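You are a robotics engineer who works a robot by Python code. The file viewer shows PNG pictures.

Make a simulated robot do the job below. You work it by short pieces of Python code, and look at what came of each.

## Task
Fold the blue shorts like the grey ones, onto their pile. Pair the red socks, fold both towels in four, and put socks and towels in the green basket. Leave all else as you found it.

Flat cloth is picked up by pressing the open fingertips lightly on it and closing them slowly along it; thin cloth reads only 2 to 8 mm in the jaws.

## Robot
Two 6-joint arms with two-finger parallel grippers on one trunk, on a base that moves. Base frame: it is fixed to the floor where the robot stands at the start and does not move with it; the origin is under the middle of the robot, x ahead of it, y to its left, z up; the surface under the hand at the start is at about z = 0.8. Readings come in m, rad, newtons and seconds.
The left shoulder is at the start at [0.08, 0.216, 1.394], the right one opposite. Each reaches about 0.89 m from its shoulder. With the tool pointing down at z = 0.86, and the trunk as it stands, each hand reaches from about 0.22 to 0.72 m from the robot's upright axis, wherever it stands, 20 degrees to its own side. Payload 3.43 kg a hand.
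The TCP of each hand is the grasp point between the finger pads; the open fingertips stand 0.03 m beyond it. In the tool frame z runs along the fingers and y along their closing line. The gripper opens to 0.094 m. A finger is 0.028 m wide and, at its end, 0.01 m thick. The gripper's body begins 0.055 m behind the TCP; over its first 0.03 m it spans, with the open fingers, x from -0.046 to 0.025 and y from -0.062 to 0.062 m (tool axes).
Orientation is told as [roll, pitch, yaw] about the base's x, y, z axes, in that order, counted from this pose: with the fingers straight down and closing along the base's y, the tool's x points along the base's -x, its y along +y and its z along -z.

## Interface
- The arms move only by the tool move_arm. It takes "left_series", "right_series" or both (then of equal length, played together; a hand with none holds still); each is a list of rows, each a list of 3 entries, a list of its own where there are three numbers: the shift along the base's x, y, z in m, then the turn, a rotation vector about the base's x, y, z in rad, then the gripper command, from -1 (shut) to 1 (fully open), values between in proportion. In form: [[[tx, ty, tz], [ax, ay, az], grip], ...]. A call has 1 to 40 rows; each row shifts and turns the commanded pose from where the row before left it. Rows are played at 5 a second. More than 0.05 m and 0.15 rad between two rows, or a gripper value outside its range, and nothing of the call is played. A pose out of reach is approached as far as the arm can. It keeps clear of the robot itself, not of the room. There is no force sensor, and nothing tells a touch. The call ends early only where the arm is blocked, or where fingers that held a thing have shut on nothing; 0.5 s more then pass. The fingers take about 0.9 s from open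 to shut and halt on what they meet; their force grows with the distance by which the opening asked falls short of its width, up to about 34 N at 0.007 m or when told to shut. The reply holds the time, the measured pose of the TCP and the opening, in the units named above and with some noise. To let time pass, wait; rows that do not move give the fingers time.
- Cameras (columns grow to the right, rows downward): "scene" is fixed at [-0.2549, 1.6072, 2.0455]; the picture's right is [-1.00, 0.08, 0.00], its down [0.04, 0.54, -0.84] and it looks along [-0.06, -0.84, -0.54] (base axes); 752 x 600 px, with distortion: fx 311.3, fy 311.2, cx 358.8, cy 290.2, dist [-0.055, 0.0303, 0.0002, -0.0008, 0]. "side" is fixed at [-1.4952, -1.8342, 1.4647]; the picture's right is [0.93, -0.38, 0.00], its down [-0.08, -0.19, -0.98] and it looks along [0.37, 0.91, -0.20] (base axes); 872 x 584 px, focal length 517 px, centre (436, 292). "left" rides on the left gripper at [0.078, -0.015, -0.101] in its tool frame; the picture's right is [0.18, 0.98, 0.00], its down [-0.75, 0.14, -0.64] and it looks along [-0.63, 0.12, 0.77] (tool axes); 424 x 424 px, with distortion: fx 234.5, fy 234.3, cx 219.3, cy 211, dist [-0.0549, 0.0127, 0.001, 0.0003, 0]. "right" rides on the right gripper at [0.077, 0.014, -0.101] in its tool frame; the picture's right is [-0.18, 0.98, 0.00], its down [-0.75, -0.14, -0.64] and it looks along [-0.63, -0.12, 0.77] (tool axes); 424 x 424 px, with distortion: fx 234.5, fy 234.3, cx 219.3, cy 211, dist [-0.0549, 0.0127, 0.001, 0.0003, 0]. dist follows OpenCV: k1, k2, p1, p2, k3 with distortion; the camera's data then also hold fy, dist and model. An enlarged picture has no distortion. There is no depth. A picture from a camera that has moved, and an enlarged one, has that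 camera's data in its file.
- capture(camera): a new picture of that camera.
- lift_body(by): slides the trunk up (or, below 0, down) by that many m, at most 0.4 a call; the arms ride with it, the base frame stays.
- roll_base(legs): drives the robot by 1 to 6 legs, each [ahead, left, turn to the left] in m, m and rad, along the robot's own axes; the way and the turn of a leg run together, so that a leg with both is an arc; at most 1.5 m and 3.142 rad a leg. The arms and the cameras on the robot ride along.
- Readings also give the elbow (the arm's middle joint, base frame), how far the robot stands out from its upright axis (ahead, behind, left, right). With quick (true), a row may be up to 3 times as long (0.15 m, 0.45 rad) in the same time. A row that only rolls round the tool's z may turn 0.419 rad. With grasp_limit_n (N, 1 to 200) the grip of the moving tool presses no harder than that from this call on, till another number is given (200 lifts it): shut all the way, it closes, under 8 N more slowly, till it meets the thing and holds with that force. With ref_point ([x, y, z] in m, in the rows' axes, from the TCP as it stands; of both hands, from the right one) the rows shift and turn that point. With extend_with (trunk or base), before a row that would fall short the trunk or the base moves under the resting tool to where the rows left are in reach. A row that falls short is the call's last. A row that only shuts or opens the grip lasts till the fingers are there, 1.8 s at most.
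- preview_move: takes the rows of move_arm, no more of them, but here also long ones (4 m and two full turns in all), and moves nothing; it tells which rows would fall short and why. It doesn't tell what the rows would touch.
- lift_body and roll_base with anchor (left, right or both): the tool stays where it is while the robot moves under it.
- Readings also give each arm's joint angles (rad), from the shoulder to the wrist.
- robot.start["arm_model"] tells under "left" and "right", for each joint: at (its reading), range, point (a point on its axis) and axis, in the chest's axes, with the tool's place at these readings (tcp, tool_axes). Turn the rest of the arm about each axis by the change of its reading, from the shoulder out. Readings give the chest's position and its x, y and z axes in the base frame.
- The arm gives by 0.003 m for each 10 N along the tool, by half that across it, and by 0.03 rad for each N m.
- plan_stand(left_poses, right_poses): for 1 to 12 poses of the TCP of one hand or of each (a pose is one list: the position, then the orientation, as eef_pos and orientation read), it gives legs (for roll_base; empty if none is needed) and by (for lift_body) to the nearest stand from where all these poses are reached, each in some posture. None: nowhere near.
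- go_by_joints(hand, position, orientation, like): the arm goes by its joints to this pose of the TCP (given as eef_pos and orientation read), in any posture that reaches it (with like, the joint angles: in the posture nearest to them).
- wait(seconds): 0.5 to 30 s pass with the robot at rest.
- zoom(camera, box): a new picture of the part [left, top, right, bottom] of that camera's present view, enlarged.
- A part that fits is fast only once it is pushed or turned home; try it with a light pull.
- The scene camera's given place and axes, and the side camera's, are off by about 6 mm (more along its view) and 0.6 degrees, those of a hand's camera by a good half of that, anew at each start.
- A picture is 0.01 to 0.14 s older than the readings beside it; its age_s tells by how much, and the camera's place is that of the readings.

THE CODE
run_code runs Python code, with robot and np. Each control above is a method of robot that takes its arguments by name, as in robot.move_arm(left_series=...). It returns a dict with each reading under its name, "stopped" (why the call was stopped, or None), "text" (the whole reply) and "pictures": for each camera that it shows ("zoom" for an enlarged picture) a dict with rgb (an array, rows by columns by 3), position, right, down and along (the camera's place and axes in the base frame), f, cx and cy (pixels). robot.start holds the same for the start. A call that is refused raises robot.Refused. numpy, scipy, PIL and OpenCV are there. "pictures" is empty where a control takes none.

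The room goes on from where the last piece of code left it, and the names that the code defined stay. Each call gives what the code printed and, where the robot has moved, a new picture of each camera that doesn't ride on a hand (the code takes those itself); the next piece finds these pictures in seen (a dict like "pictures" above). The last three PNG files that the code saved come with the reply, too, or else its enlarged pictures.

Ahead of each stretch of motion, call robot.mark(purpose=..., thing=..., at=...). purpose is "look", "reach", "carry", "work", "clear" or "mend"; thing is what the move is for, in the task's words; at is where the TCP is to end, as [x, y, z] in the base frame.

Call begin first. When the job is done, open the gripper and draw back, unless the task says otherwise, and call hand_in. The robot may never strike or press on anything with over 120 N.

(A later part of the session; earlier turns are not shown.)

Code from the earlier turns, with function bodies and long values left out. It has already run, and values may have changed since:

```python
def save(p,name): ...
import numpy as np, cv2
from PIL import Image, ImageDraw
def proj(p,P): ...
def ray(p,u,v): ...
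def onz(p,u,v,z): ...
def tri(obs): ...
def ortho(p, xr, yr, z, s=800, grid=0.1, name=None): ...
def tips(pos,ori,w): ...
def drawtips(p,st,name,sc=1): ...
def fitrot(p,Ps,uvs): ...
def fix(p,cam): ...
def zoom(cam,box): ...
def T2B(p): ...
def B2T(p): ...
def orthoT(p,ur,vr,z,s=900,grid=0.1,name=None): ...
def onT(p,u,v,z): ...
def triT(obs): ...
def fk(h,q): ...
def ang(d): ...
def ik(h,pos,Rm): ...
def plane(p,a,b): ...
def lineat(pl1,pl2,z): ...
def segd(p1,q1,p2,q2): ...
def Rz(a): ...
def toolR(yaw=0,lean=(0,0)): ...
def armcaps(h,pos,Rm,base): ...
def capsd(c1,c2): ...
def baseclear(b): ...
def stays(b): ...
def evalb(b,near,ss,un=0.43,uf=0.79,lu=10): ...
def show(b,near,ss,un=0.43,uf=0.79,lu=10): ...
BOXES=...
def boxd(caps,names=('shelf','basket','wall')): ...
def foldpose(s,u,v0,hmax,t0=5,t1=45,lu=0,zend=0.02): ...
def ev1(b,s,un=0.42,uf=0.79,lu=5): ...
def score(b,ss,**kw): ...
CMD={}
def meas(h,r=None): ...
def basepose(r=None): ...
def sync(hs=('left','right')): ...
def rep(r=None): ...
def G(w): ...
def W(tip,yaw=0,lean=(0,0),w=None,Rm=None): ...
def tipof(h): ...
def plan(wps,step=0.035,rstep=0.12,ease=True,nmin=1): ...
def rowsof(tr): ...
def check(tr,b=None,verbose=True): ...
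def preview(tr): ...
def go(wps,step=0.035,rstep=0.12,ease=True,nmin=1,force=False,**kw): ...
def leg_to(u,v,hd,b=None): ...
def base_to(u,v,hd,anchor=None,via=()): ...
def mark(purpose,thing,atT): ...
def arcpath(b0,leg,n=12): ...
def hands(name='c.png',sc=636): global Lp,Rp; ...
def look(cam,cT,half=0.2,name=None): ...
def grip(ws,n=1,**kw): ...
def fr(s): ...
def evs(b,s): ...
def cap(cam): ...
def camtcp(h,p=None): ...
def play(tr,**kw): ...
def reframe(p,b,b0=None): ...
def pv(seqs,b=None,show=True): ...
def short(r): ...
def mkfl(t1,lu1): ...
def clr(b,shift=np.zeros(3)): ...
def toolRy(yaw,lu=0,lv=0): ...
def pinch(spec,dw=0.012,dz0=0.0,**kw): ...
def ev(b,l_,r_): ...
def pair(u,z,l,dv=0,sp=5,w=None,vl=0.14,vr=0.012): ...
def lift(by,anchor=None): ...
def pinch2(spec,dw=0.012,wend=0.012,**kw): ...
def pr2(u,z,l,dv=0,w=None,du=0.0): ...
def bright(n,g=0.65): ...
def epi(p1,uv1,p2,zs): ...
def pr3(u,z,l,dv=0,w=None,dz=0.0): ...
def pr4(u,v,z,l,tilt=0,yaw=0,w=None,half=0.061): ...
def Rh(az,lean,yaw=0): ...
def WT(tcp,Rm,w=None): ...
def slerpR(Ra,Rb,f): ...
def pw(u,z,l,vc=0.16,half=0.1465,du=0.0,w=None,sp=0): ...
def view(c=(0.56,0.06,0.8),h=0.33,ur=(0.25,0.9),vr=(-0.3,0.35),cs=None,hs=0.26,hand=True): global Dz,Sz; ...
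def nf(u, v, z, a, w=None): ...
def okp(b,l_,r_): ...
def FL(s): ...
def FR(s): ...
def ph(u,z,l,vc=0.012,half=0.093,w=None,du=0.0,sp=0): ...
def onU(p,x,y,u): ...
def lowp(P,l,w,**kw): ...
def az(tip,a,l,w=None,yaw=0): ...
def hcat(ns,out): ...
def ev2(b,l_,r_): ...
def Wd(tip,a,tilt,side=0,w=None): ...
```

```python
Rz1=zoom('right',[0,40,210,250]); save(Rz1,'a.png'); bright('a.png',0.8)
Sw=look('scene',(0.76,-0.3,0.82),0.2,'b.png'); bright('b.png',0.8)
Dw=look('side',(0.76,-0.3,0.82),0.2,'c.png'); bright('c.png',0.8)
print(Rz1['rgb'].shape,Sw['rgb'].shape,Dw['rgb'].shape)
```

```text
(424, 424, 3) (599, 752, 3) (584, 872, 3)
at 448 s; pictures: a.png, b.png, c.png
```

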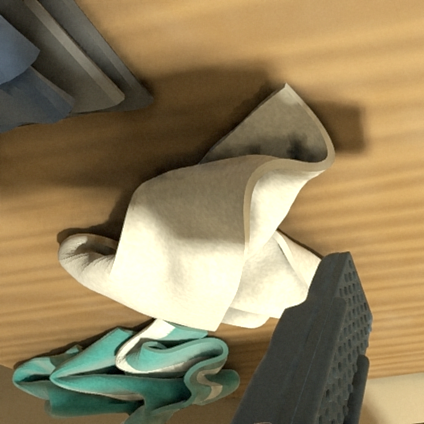

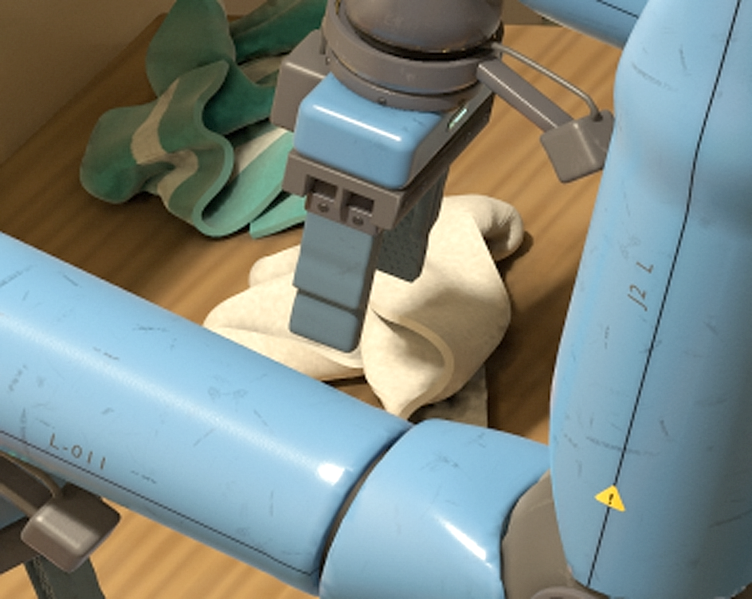

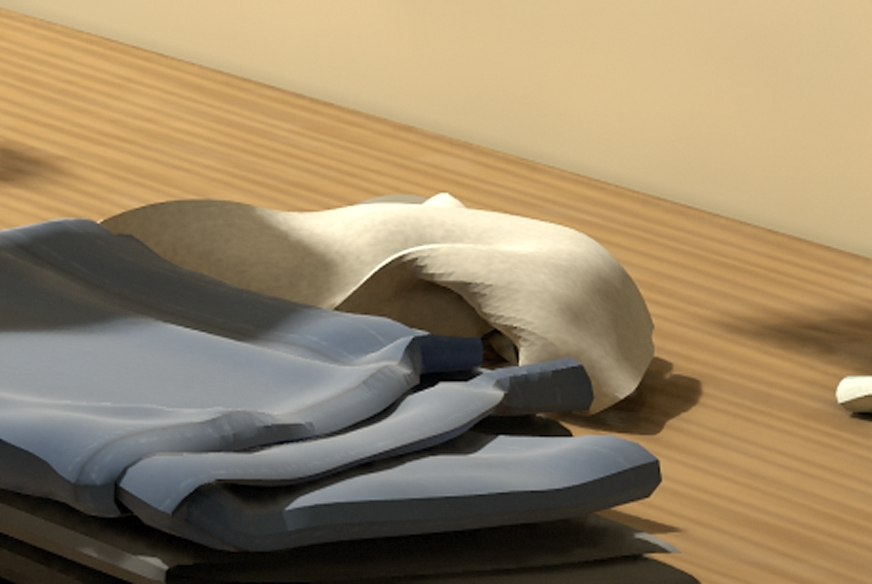

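```python
Lz1=zoom('left',[0,170,140,310]); 
Rz2=zoom('right',[70,140,160,230])
Rz3=zoom('right',[90,65,180,155])
Image.fromarray(np.hstack([cv2.resize(p['rgb'],(636,636),interpolation=cv2.INTER_CUBIC) for p in (Rz2,Rz3)])).save('a.png'); bright('a.png',0.9)
Image.fromarray(cv2.resize(Lz1['rgb'],(848,848),interpolation=cv2.INTER_CUBIC)).save('b.png')
for z in (0.80,0.82,0.84,0.86):
    print(z,'B',onT(Rz1,218,330,z),'A',onT(Rz1,286,84,z),'loop',onT(Rz1,333,160,z))
print(triT([(Rz1,218,330),(Dw,445,193)]))
```

```text
0.8 B [ 0.8702 -0.3775  0.8   ] A [ 0.6655 -0.2064  0.8   ] loop [ 0.7127 -0.2017  0.8   ]
0.82 B [ 0.8392 -0.3539  0.82  ] A [ 0.6538 -0.1989  0.82  ] loop [ 0.6965 -0.1946  0.82  ]
0.84 B [ 0.8082 -0.3303  0.84  ] A [ 0.642  -0.1914  0.84  ] loop [ 0.6803 -0.1875  0.84  ]
0.86 B [ 0.7772 -0.3068  0.86  ] A [ 0.6302 -0.1839  0.86  ] loop [ 0.6641 -0.1805  0.86  ]
(array([ 0.7638, -0.2973,  0.8626]), array([0.0052, 0.0052]))
at 448 s; pictures: a.png, b.png
```

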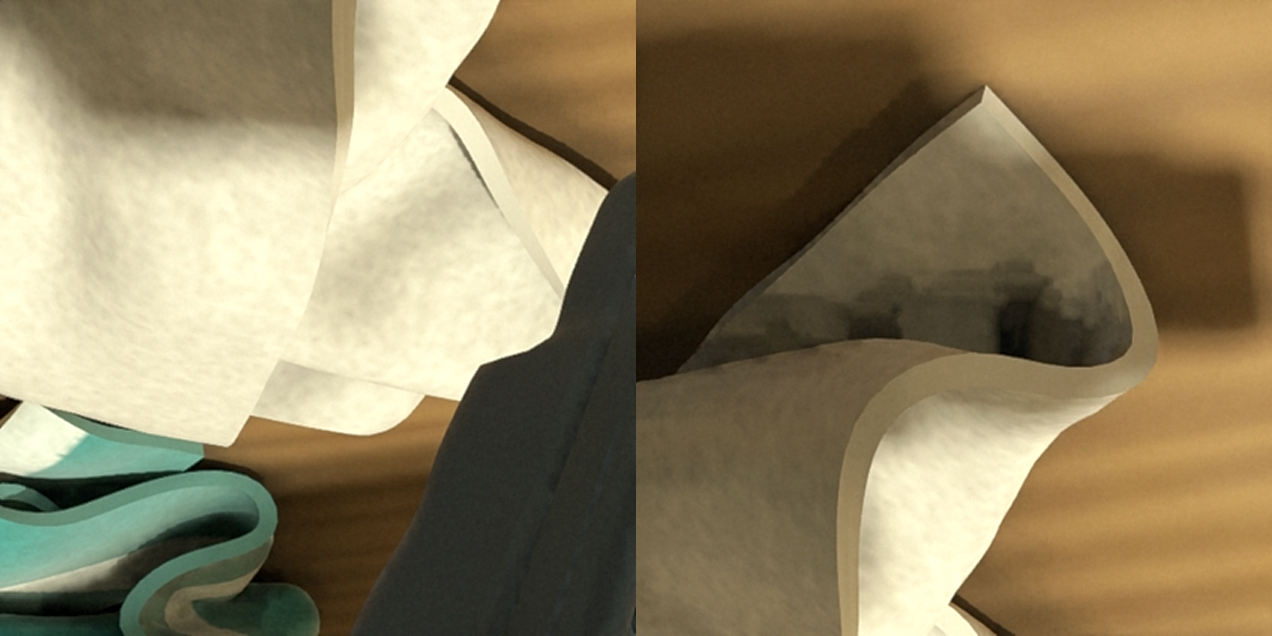

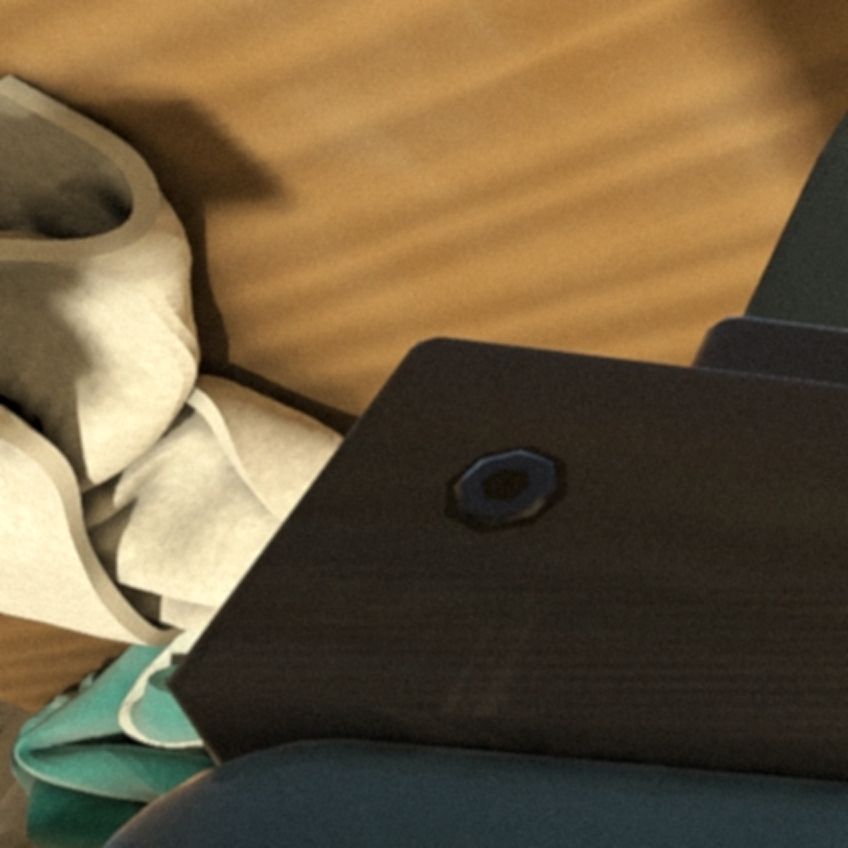

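```python
print('A',triT([(Rz1,286,84),(Lz1,5,37.5)]))
print('B',triT([(Rz1,218,330),(Lz1,80,322)]), triT([(Rz1,218,330),(Lz1,80,322),(Dw,445,193)]))
print('tuck',triT([(Rz2,447/1.5,88/1.5),(Lz1,97,195)]))
# epipolar matching of the edge
edgeR=[(286,84),(305,105),(322,128),(331,150),(328,166),(310,168),(285,164),(265,167),(252,182),(248,205),(247,235),(244,262),(236,290),(226,315),(218,330)]
edgeL=np.array([(10,82),(60,110),(110,140),(140,175),(146,205),(130,235),(90,248),(40,251),(0,250)])/2
edgeL2=np.array([(0,410),(40,435),(65,470),(75,520),(90,570),(120,610),(160,641)])/2
from scipy.interpolate import interp1d
def dens(P,n=200):
    P=np.array(P,float); s=np.r_[0,np.cumsum(np.linalg.norm(np.diff(P,axis=0),axis=1))]
    return interp1d(s,P,axis=0)(np.linspace(0,s[-1],n))
EL=np.vstack([dens(edgeL,80),dens(edgeL2,80)])
for q in edgeR:
    res=[(triT([(Rz1,*q),(Lz1,*e)])) for e in EL]
    i=int(np.argmin([r[1][0] for r in res])); print(q,i,res[i][0],res[i][1][0])
```

```text
A (array([ 0.6654, -0.2065,  0.799 ]), array([0.0006, 0.0006]))
B (array([ 0.7998, -0.3238,  0.8461]), array([0.0005, 0.0005])) (array([ 0.7771, -0.2935,  0.8584]), array([0.0116, 0.0111, 0.0087]))
tuck (array([ 0.7442, -0.2521,  0.8141]), array([0.0003, 0.0003]))
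(286, 84) 0 [ 0.6658 -0.2066  0.7997] 0.0001
(305, 105) 16 [ 0.6773 -0.2022  0.8007] 0.0001
(322, 128) 31 [ 0.6888 -0.198   0.8039] 0.0001
(331, 150) 43 [ 0.6971 -0.1962  0.8115] 0.0001
(328, 166) 59 [ 0.6954 -0.1967  0.825 ] 0.0
(310, 168) 59 [ 0.6979 -0.2079  0.8199] 0.0005
(285, 164) 56 [ 0.7021 -0.2249  0.8086] 0.0
(265, 167) 59 [ 0.7038 -0.238   0.8049] 0.0005
(252, 182) 63 [ 0.7057 -0.2472  0.8062] 0.0045
(248, 205) 80 [ 0.7096 -0.2463  0.8366] 0.0074
(247, 235) 82 [ 0.7174 -0.2527  0.8398] 0.0
(244, 262) 105 [ 0.7384 -0.2672  0.8398] 0.0002
(236, 290) 124 [ 0.7551 -0.2818  0.8466] 0.0002
(226, 315) 143 [ 0.7768 -0.3022  0.8492] 0.0002
(218, 330) 159 [ 0.7994 -0.3236  0.8458] 0.0001
at 448 s; pictures: none, as the robot has not moved
```

```python
edgeS=dens([(402,420),(425,400),(443,380),(447,362),(438,342),(420,327),(398,318),(375,312)],100)
edgeR3=np.array([(987,92),(1040,150),(1095,220),(1135,290),(1143,345),(1120,378),(1060,376),(1000,362),(950,362),(900,380),(870,420),(855,480),(850,560),(850,630)],float); edgeR3[:,0]-=636; edgeR3/=1.5
for q in edgeR3[4:]:
    res=[(triT([(Rz3,*q),(Sw,*e)])) for e in edgeS]
    i=int(np.argmin([r[1][0] for r in res])); print(q.round(0),i,res[i][0],res[i][1][0])
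print('AD',[onT(Rz3,(x-636)/1.5,y/1.5,0.803) for x,y in [(987,92),(880,190),(780,270),(690,365)]])
print('B2',[onT(Rz1,x,y,0.84) for x,y in [(218,330),(170,320),(120,300),(80,282)]])
```

```text
[338. 230.] 15 [ 0.6818 -0.1895  0.8355] 0.0
[323. 252.] 1 [ 0.7007 -0.2013  0.8179] 0.0
[283. 251.] 13 [ 0.6958 -0.2085  0.8209] 0.0
[243. 241.] 33 [ 0.6809 -0.2094  0.8348] 0.0003
[209. 241.] 33 [ 0.6866 -0.2197  0.8272] 0.0014
[176. 253.] 34 [ 0.694  -0.2322  0.8194] 0.0014
[156. 280.] 28 [ 0.7109 -0.2494  0.8037] 0.0
[146. 320.] 53 [ 0.6973 -0.2408  0.8321] 0.0001
[143. 373.] 68 [ 0.7062 -0.2459  0.8388] 0.0
[143. 420.] 82 [ 0.7208 -0.2546  0.8385] 0.0
AD [array([ 0.664 , -0.2053,  0.803 ]), array([ 0.674 , -0.2265,  0.803 ]), array([ 0.6826, -0.2474,  0.803 ]), array([ 0.6949, -0.2706,  0.803 ])]
B2 [array([ 0.8082, -0.3303,  0.84  ]), array([ 0.7852, -0.3524,  0.84  ]), array([ 0.7538, -0.364 ,  0.84  ]), array([ 0.7304, -0.3703,  0.84  ])]
at 448 s; pictures: none, as the robot has not moved
```

```python
print(onT(Rz1,153,98,0.803),onT(Rz1,75,108,0.84),onT(Rz1,42,45,0.86))
BOXES['pile']=((0.35,0.65),(-0.59,-0.255),(0.8,0.875))
A=np.array([0.665,-0.206]); e1=np.array([np.cos(np.radians(24)),np.sin(np.radians(24))]); e2=np.array([e1[1],-e1[0]])
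def WA(a,b,z,l=8,t=-2,w=None,azm=24): 
    p=A+a*e1+b*e2
    return W((p[0],p[1],z),Rm=Rz(np.radians(azm))@toolR(0,(l,t)),w=w)
seq=[WA(-0.006,0.0,0.88,14,-1,0.046,14),WA(-0.008,0.018,0.838,8,-2,0.046)]
r=pv({'right':seq+[WA(0.006,0.018,0.802)[:2]+(0.046,)]})
print(ev2(basepose(),CMD['left'],WA(0.006,0.018,0.802)))
```

```text
[ 0.6566 -0.2689  0.803 ] [ 0.6333 -0.2754  0.84  ] [ 0.6029 -0.2497  0.86  ]
every row is in reach
{'m': (0.08, 0.29), 'arms': 0.177, 'stay': (0.176, 0.079), 'box': (0.15, 0.105), 'low': (0.137, 0.011)}
at 448 s; pictures: scene, side
```

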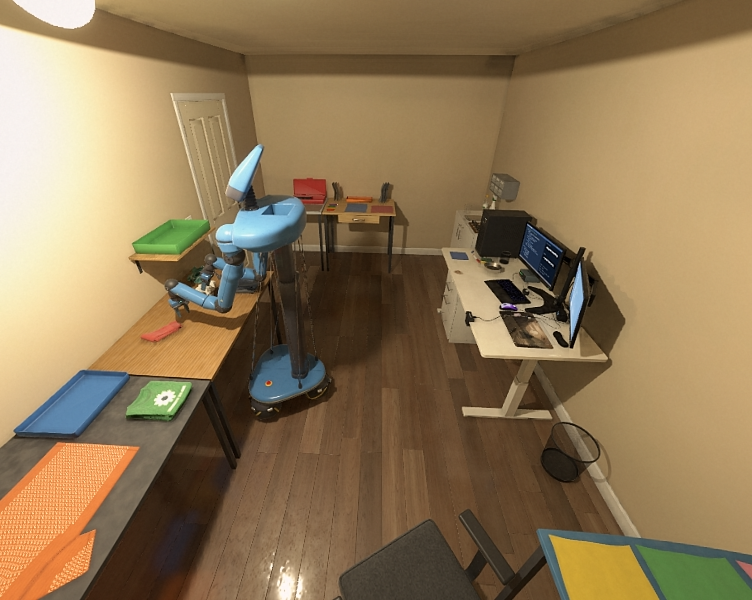

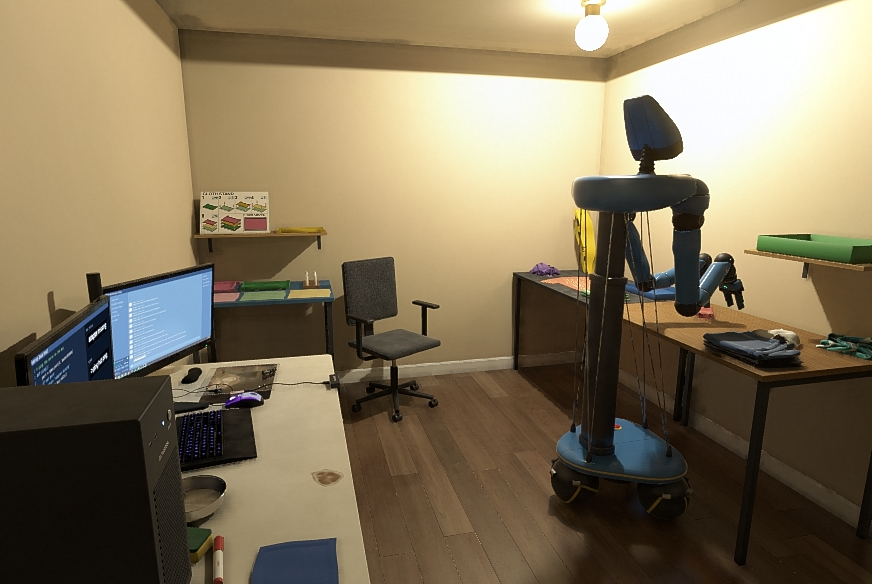

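```python
mark('reach','white towel',(0.675,-0.22,0.832))
r=go({'right':seq},step=0.025)
hands(); look('scene',(0.68,-0.22,0.83),0.12,'a.png'); bright('a.png',0.8)
Rz1=zoom('right',[120,60,300,240]); Image.fromarray(cv2.resize(Rz1['rgb'],(848,848),interpolation=cv2.INTER_CUBIC)).save('b.png'); bright('b.png',0.7)
```

```text
rows 7 {'ml': (0.081, 0), 'mr': (0.142, 4), 'arms': (0.098, 0), 'stay': (0.055, 0), 'box': (0.089, 7), 'low': (0.107, 7)}
t 449.7 stopped: None  base u 0.174 v -0.049 hd -0.2 chest 1.335
  left tcp [0.7071 0.0889 0.9004] err [-0.0008 -0.0003  0.0008] rot err 0.004 z [ 0.07 -0.14 -0.99] w 0.0448
  right tcp [ 0.6605 -0.2269  0.8685] err [-0.0002 -0.0004  0.0008] rot err 0.004 z [ 0.14  0.03 -0.99] w 0.0464
at 450 s; pictures: scene, side, c.png, a.png, b.png
```

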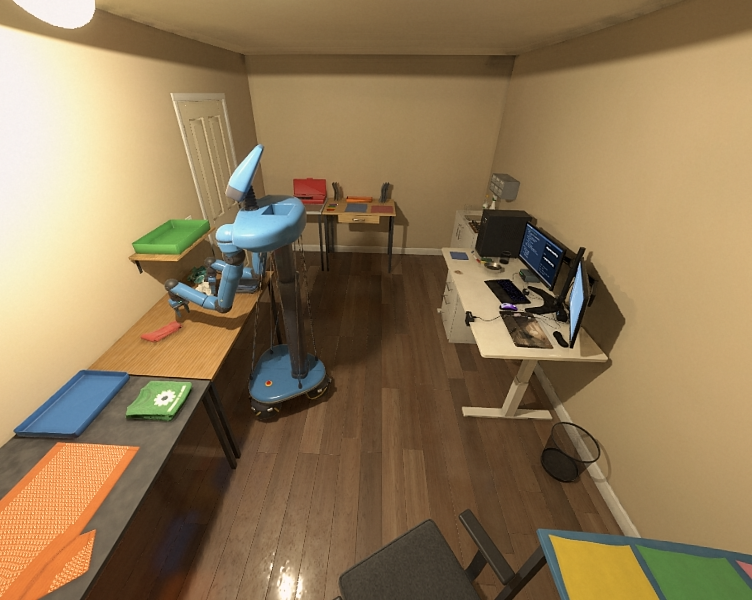

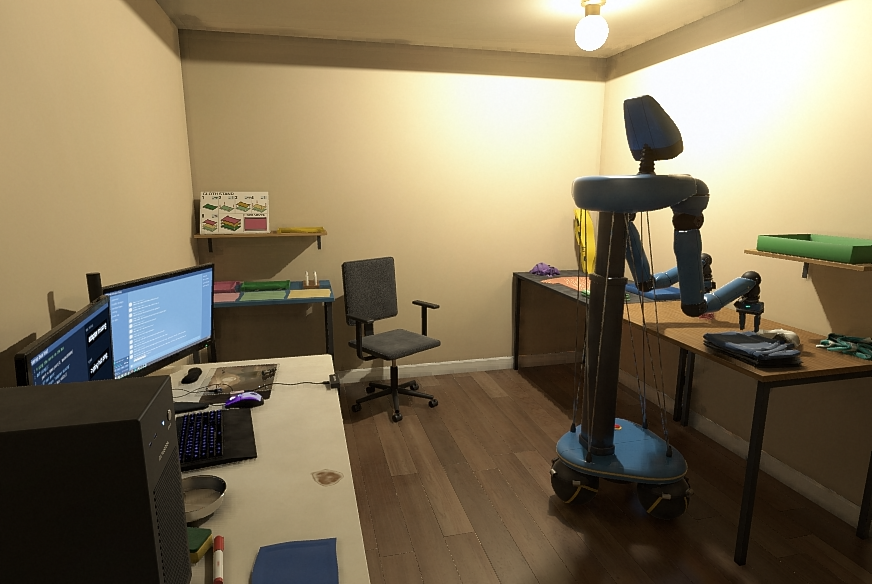

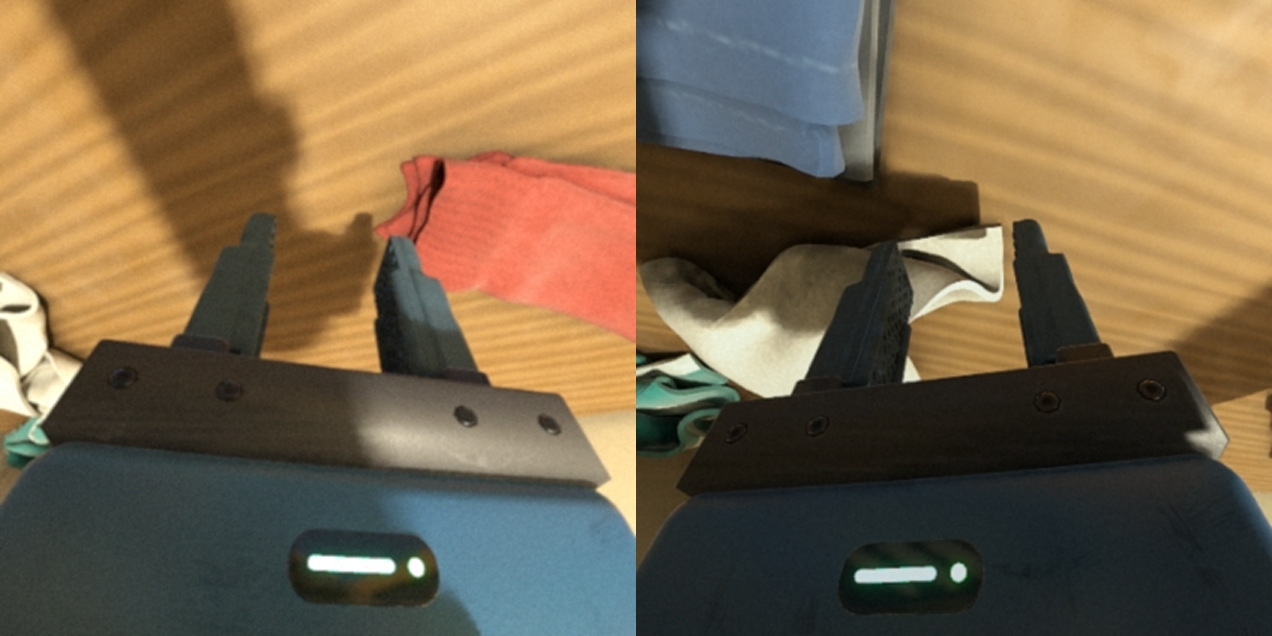

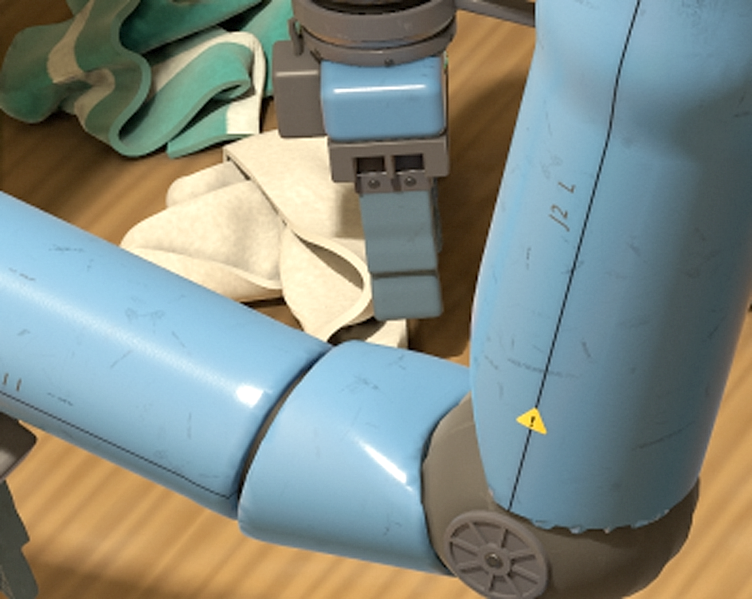

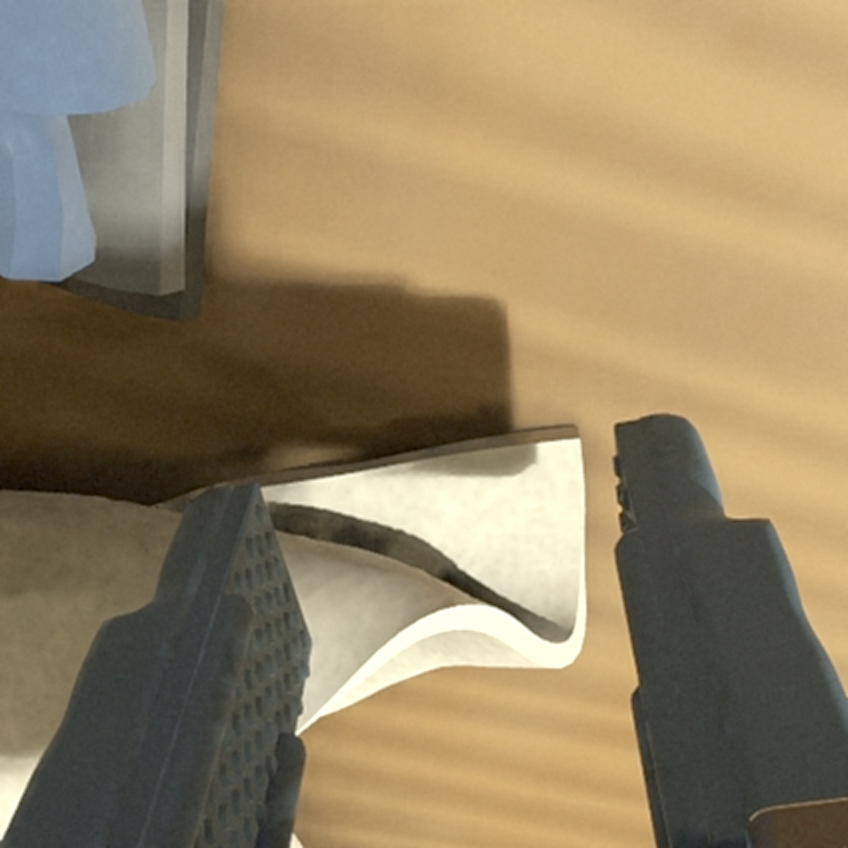

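```python
from PIL import ImageDraw
def foot(p,wp,name,sc=2,w=None):
    im=Image.fromarray(cv2.resize(p['rgb'],None,fx=sc,fy=sc,interpolation=cv2.INTER_CUBIC)); d=ImageDraw.Draw(im)
    pos,Rm,w0=wp; w=w or w0
    for s in (1,-1):
        pts=[pos+Rm@np.array([x,s*(w/2+y),0.03]) for x,y in [(-0.014,0),(0.014,0),(0.014,0.01),(-0.014,0.01),(-0.014,0)]]
        d.line([tuple(np.array(proj(p,T2B(q)))[:2]*sc) for q in pts],fill=(255,0,0) if s>0 else (0,0,255),width=2)
    im.save(name)
foot(Rz1,WA(0.006,0.018,0.802,w=0.046),'a.png')
for q in [(578,432),(584,600),(300,478),(270,505),(400,532),(470,590)]:
    P=onT(Rz1,q[0]/2,q[1]/2,0.803); print(q,P,(P[:2]-A)@e1,(P[:2]-A)@e2)
```

```text
(578, 432) [ 0.6653 -0.2076  0.803 ] -0.0003721150931924964 0.001568189192115375
(584, 600) [ 0.7009 -0.1949  0.803 ] 0.03728402873638173 0.0044630928342397945
(300, 478) [ 0.6856 -0.2515  0.803 ] 0.0002855490467920245 0.04990569443458111
(270, 505) [ 0.6926 -0.256   0.803 ] 0.004895589128291088 0.05686667564287272
(400, 532) [ 0.6931 -0.2324  0.803 ] 0.014875208053652032 0.03556040646108593
(470, 590) [ 0.7036 -0.2168  0.803 ] 0.030886575053997514 0.025606806084800558
at 450 s; pictures: a.png
```

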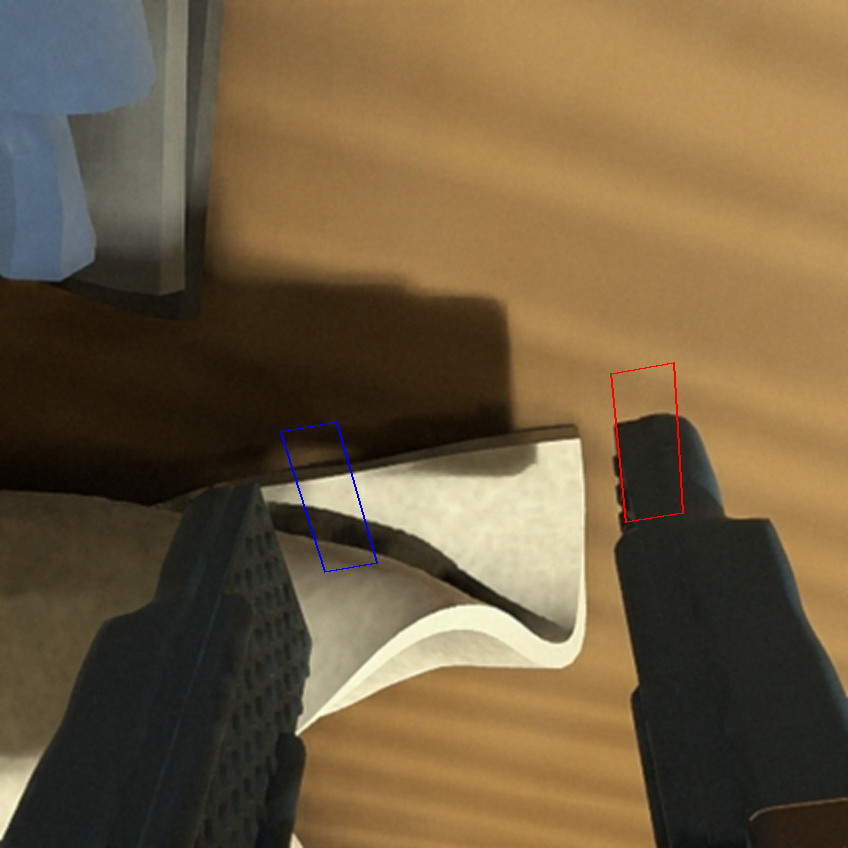

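```python
r=go({'right':[WA(-0.009,0.018,0.814),WA(0.003,0.018,0.808),WA(0.005,0.018,0.8022)]},step=0.012)
Rz1=zoom('right',[120,60,300,240]); foot(Rz1,CMD['right'],'a.png')
r=pinch2({'right':WA(0.004,0.002,0.8022)},dw=0.018)
Rz2=zoom('right',[120,60,300,240]); Image.fromarray(cv2.resize(Rz2['rgb'],(848,848),interpolation=cv2.INTER_CUBIC)).save('b.png'); bright('b.png',0.7)
look('scene',(0.68,-0.22,0.83),0.12,'c.png'); bright('c.png',0.8)
```

```text
rows 5 {'ml': (0.081, 0), 'mr': (0.172, 0), 'arms': (0.176, 0), 'stay': (0.072, 3), 'box': (0.089, 0), 'low': (0.071, 5)}
t 451.1 stopped: None  base u 0.174 v -0.049 hd -0.2 chest 1.335
  left tcp [0.7066 0.089  0.9006] err [-0.0012 -0.0001  0.001 ] rot err 0.004 z [ 0.07 -0.14 -0.99] w 0.0448
  right tcp [ 0.6721 -0.2214  0.8339] err [-0.0005 -0.0002  0.002 ] rot err 0.008 z [ 0.15  0.03 -0.99] w 0.0468
t 452.7 stopped: None  base u 0.174 v -0.048 hd -0.2 chest 1.335
  left tcp [0.7068 0.089  0.9005] err [-0.001  -0.0001  0.0009] rot err 0.004 z [ 0.07 -0.14 -0.99] w 0.0448
  right tcp [ 0.6652 -0.2071  0.8336] err [-0.0001 -0.0001  0.0017] rot err 0.007 z [ 0.15  0.03 -0.99] w 0.0048
at 453 s; pictures: scene, side, a.png, b.png, c.png
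```

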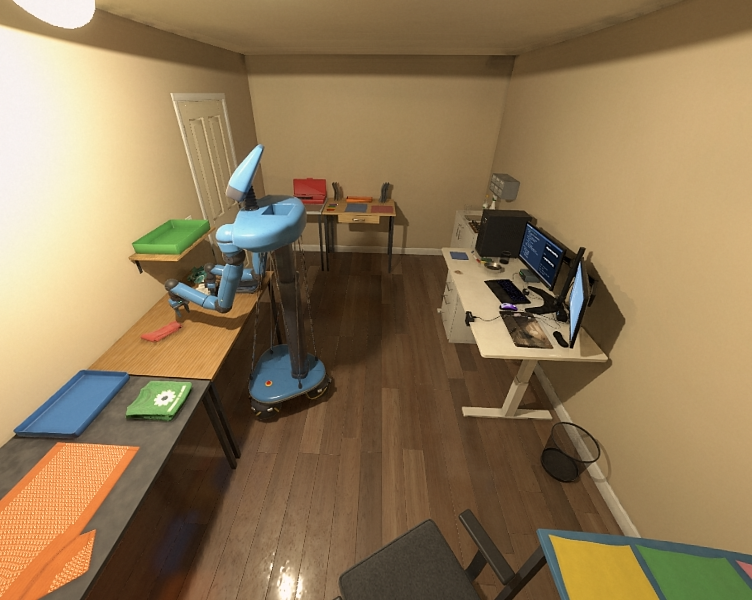

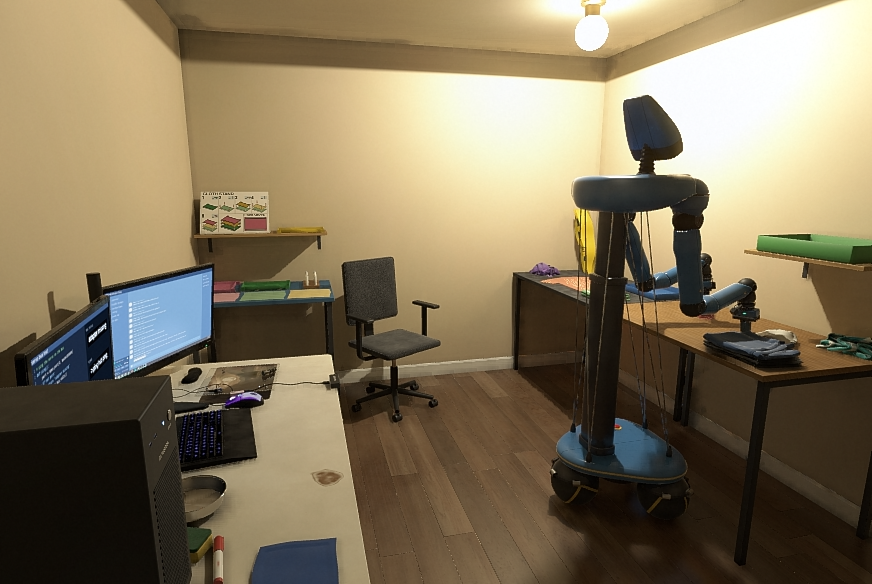

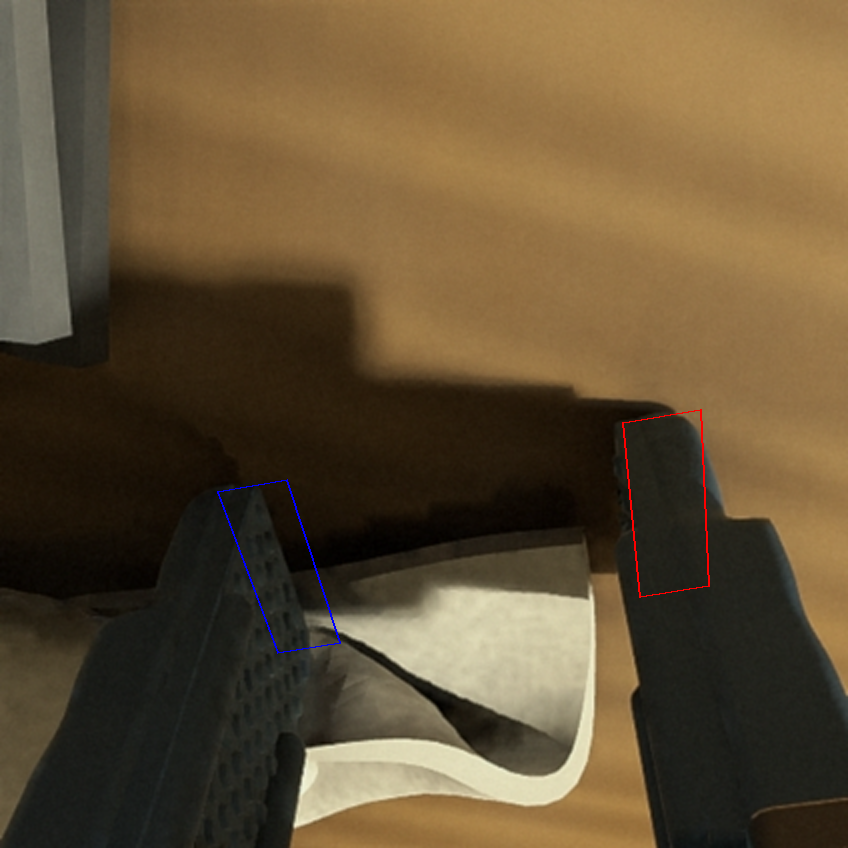

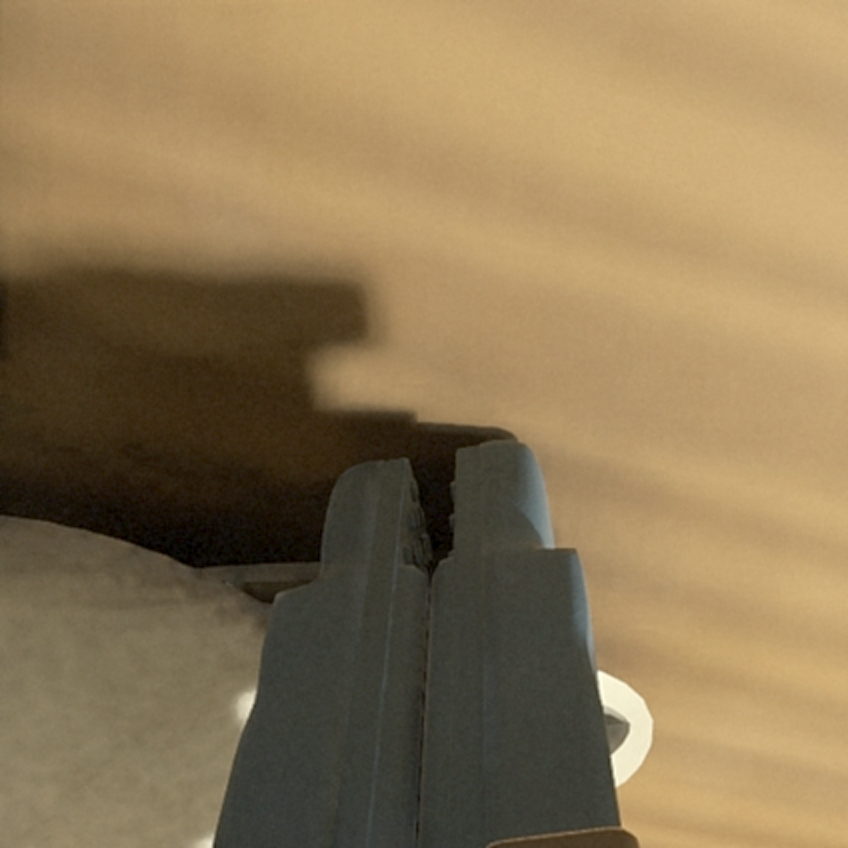

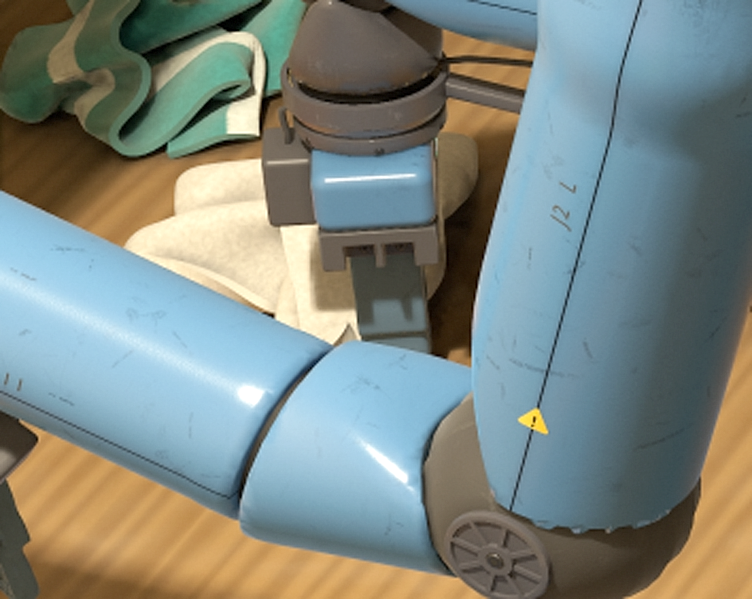

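```python
def pY(v,z,l,ul=0.33,ur=0.55,w=None,dv=0,sp=0):
    Rl=Rz(np.pi/2)@toolR(-90,(l,-sp)); Rr=Rz(np.pi/2)@toolR(90,(l,sp))
    return W((ul,v,z),Rm=Rl,w=w),W((ur,v+dv,z),Rm=Rr,w=w)
for hd in (45,55,65):
  for ub,vb in ((0.15,-0.3),(0.10,-0.3),(0.10,-0.22),(0.15,-0.38+0.05)):
    for ch in (1.5,1.40):
        b=(ub,vb,np.radians(hd),ch); out=[]
        for v,z,l in [(0.0,1.16,45),(0.13,1.05,25),(0.28,0.87,10),(0.15,0.95,30),(0.05,0.835,60)]:
            e=ev2(b,*pY(v,z,l))
            out.append('X%s'%(e,) if not isinstance(e,dict) else '(%.2f a%.2f s%.2f l%.2f)'%(min(e['m']),e['arms'],min(e['stay']),min(e['low'])))
        print(hd,ub,vb,ch,round(baseclear(b),3),' '.join(out))
```

```text
45 0.15 -0.3 1.5 0.031 (-0.23 a0.09 s0.06 l0.20) (0.12 a0.10 s0.08 l0.24) X(0.62, -1) (0.49 a0.10 s0.08 l0.18) (-0.00 a0.09 s0.05 l0.01)
45 0.15 -0.3 1.4 0.031 (-0.37 a0.10 s0.07 l0.12) (-0.19 a0.11 s0.08 l0.16) X(0.31, -1) (0.20 a0.10 s0.08 l0.14) (0.26 a0.08 s0.04 l0.01)
45 0.1 -0.3 1.5 0.081 (-0.19 a0.08 s0.08 l0.21) (0.12 a0.09 s0.08 l0.25) X(0.58, -1) (0.47 a0.09 s0.08 l0.18) (0.08 a0.08 s0.06 l0.01)
45 0.1 -0.3 1.4 0.081 (-0.33 a0.09 s0.06 l0.13) (-0.17 a0.10 s0.08 l0.17) X(0.34, -1) (0.19 a0.09 s0.08 l0.15) (0.16 a0.06 s0.06 l0.01)
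45 0.1 -0.22 1.5 0.081 (-0.32 a0.03 s0.05 l0.20) (0.02 a0.09 s0.08 l0.22) X(0.57, -1) (0.35 a0.08 s0.08 l0.18) (0.09 a0.06 s0.03 l0.01)
45 0.1 -0.22 1.4 0.081 (-0.43 a0.02 s0.03 l0.12) (-0.27 a0.09 s0.08 l0.15) (0.07 a0.10 s0.08 l0.13) (0.08 a0.09 s0.08 l0.12) (0.04 a0.03 s0.03 l0.01)
45 0.15 -0.33 1.5 0.031 (-0.16 a0.09 s0.07 l0.20) (0.16 a0.10 s0.08 l0.25) X(0.64, -1) (0.53 a0.10 s0.08 l0.18) (0.02 a0.10 s0.07 l0.01)
45 0.15 -0.33 1.4 0.031 (-0.32 a0.11 s0.08 l0.13) (-0.16 a0.11 s0.08 l0.17) X(0.34, -1) (0.24 a0.10 s0.08 l0.15) (0.31 a0.08 s0.05 l0.01)
55 0.15 -0.3 1.5 0.028 (-0.17 a0.08 s0.04 l0.20) (0.14 a0.10 s0.08 l0.22) X(0.55, -1) (0.50 a0.10 s0.08 l0.18) (-0.01 a0.09 s0.04 l0.01)
55 0.15 -0.3 1.4 0.028 (-0.32 a0.07 s0.05 l0.11) (-0.16 a0.11 s0.08 l0.15) X(0.35, -1) (0.22 a0.10 s0.08 l0.12) (0.21 a0.07 s0.03 l0.01)
55 0.1 -0.3 1.5 0.078 (-0.13 a0.07 s0.07 l0.20) (0.14 a0.09 s0.08 l0.23) X(0.34, -1) (0.49 a0.09 s0.08 l0.18) (0.05 a0.07 s0.05 l0.01)
55 0.1 -0.3 1.4 0.078 (-0.28 a0.06 s0.05 l0.12) (-0.13 a0.10 s0.08 l0.16) X(0.39, -1) (0.22 a0.09 s0.08 l0.13) (0.13 a0.05 s0.04 l0.01)
55 0.1 -0.22 1.5 0.078 (-0.26 a0.00 s0.03 l0.20) (0.05 a0.08 s0.08 l0.21) X(0.62, -1) (0.38 a0.08 s0.08 l0.18) (0.11 a0.05 s0.02 l0.01)
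55 0.1 -0.22 1.4 0.078 (-0.38 a-0.01 s0.01 l0.11) (-0.22 a0.09 s0.08 l0.14) (0.30 a0.10 s0.08 l0.13) (0.11 a0.08 s0.08 l0.11) (-0.02 a0.02 s0.01 l0.01)
55 0.15 -0.33 1.5 0.028 (-0.11 a0.09 s0.06 l0.20) (0.17 a0.10 s0.08 l0.23) X(0.41, -1) (0.53 a0.10 s0.08 l0.18) (-0.02 a0.09 s0.06 l0.01)
55 0.15 -0.33 1.4 0.028 (-0.28 a0.10 s0.06 l0.12) (-0.12 a0.11 s0.08 l0.15) X(0.39, -1) (0.25 a0.10 s0.08 l0.13) (0.28 a0.08 s0.03 l0.01)
65 0.15 -0.3 1.5 0.03 (-0.10 a0.05 s0.02 l0.20) (0.17 a0.10 s0.08 l0.21) X(0.31, -1) (0.52 a0.10 s0.08 l0.18) (0.03 a0.08 s0.03 l0.01)
65 0.15 -0.3 1.4 0.03 (-0.26 a0.04 s0.03 l0.11) (-0.11 a0.11 s0.08 l0.14) (0.23 a0.11 s0.08 l0.13) (0.25 a0.10 s0.08 l0.11) (0.13 a0.06 s0.01 l0.01)
65 0.1 -0.3 1.5 0.08 (-0.07 a0.04 s0.05 l0.20) (0.19 a0.09 s0.08 l0.22) X(0.08, -1) (0.53 a0.09 s0.08 l0.18) (0.07 a0.07 s0.04 l0.01)
65 0.1 -0.3 1.4 0.08 (-0.22 a0.03 s0.03 l0.11) (-0.07 a0.10 s0.08 l0.15) (0.11 a0.11 s0.08 l0.13) (0.26 a0.09 s0.08 l0.12) (0.06 a0.04 s0.02 l0.01)
65 0.1 -0.22 1.5 0.08 (-0.19 a-0.04 s0.01 l0.20) (0.10 a0.08 s0.08 l0.21) (0.19 a0.10 s0.08 l0.13) (0.42 a0.07 s0.06 l0.18) X(-1, 0.16)
65 0.1 -0.22 1.4 0.08 (-0.32 a-0.04 s-0.00 l0.11) (-0.17 a0.08 s0.08 l0.14) (0.36 a0.10 s0.08 l0.13) (0.16 a0.08 s0.07 l0.11) (-0.11 a-0.00 s-0.02 l0.01)
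65 0.15 -0.33 1.5 0.03 (-0.05 a0.08 s0.04 l0.20) (0.20 a0.10 s0.08 l0.22) X(0.16, -1) (0.56 a0.10 s0.08 l0.18) (-0.01 a0.09 s0.04 l0.01)
65 0.15 -0.33 1.4 0.03 (-0.22 a0.07 s0.05 l0.11) (-0.08 a0.11 s0.08 l0.14) X(0.46, -1) (0.28 a0.10 s0.08 l0.12) (0.21 a0.07 s0.02 l0.01)
at 453 s; pictures: none, as the robot has not moved
```

```python
Rs=[W((0.672,-0.195,0.85),Rm=Rz(np.radians(24))@toolR(0,(12,0))),az((0.665,-0.15,0.93),22,28),az((0.65,-0.07,1.04),22,55)]
Ls=[Wd((0.70,0.11,0.895),62,-3,16),az((0.68,0.16,0.92),-20,35,0.045),az((0.63,0.21,0.93),-20,55,0.045)]
tr=plan({'right':Rs,'left':Ls},0.035); check(tr)
print(short(pv({'right':Rs,'left':Ls})))
print(ev2(basepose(),Ls[-1],Rs[-1]))
```

```text
rows 10 {'ml': (0.081, 0), 'mr': (0.098, 10), 'arms': (0.165, 0), 'stay': (0.036, 10), 'box': (0.089, 2), 'low': (0.071, 0)}
every row is in reach
[]
{'m': (0.28, 0.1), 'arms': 0.208, 'stay': (0.11, 0.036), 'box': (0.332, 0.121), 'low': (0.119, 0.072)}
at 453 s; pictures: scene, side
```

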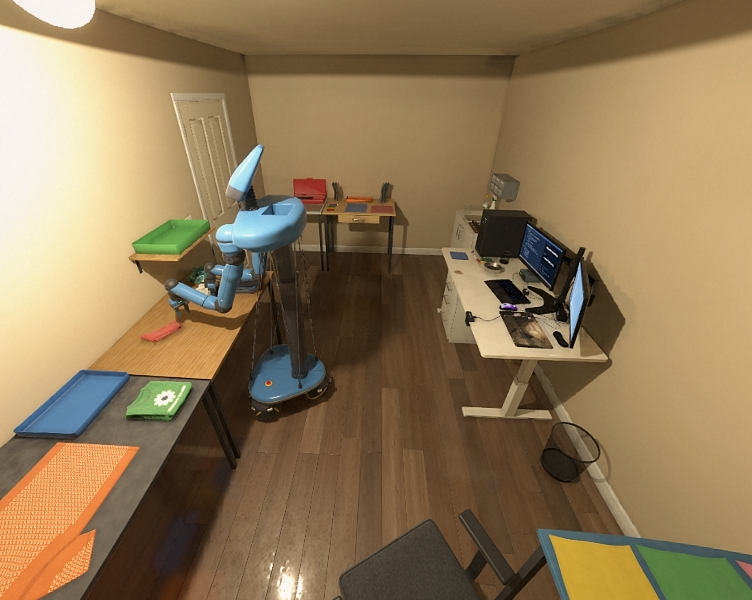

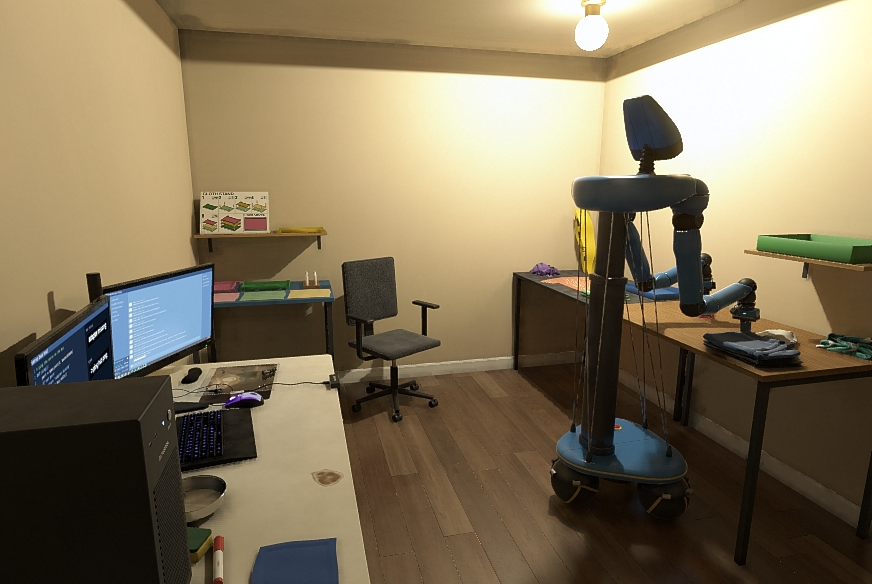

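```python
Rs=[az((0.672,-0.195,0.85),24,11,None,8),az((0.665,-0.15,0.93),22,28,None,42),az((0.65,-0.08,1.03),15,55,None,90)]
r=pv({'right':Rs,'left':Ls})
if not short(r):
    mark('carry','white towel',(0.63,-0.085,1.22))
    r=go({'right':Rs,'left':Ls},step=0.035,rstep=0.14)
    if not r['stopped'] and r['right_grip_width']>0.002: lift(0.165)
hands(); look('scene',(0.66,-0.12,1.0),0.35,'a.png'); look('side',(0.66,-0.12,1.0),0.4,'b.png')
```

```text
every row is in reach
rows 14 {'ml': (0.081, 0), 'mr': (0.116, 14), 'arms': (0.165, 0), 'stay': (0.036, 12), 'box': (0.084, 2), 'low': (0.071, 0)}
t 455.9 stopped: None  base u 0.174 v -0.049 hd -0.2 chest 1.335
  left tcp [0.6073 0.218  0.9488] err [ 0.0004 -0.0004  0.0016] rot err 0.006 z [ 0.77 -0.28 -0.58] w 0.0448
  right tcp [ 0.6263 -0.087   1.0486] err [ 0.0001 -0.0006  0.0014] rot err 0.009 z [ 0.79  0.22 -0.58] w 0.0048
t 458.7 stopped: None  base u 0.174 v -0.049 hd -0.2 chest 1.500
  left tcp [0.6069 0.2175 1.1131] err [0. 0. 0.] rot err 0.000 z [ 0.77 -0.28 -0.58] w 0.0448
  right tcp [ 0.6259 -0.0872  1.2123] err [0. 0. 0.] rot err 0.000 z [ 0.79  0.22 -0.58] w 0.0048
at 462 s; pictures: scene, side, c.png, a.png, b.png
```

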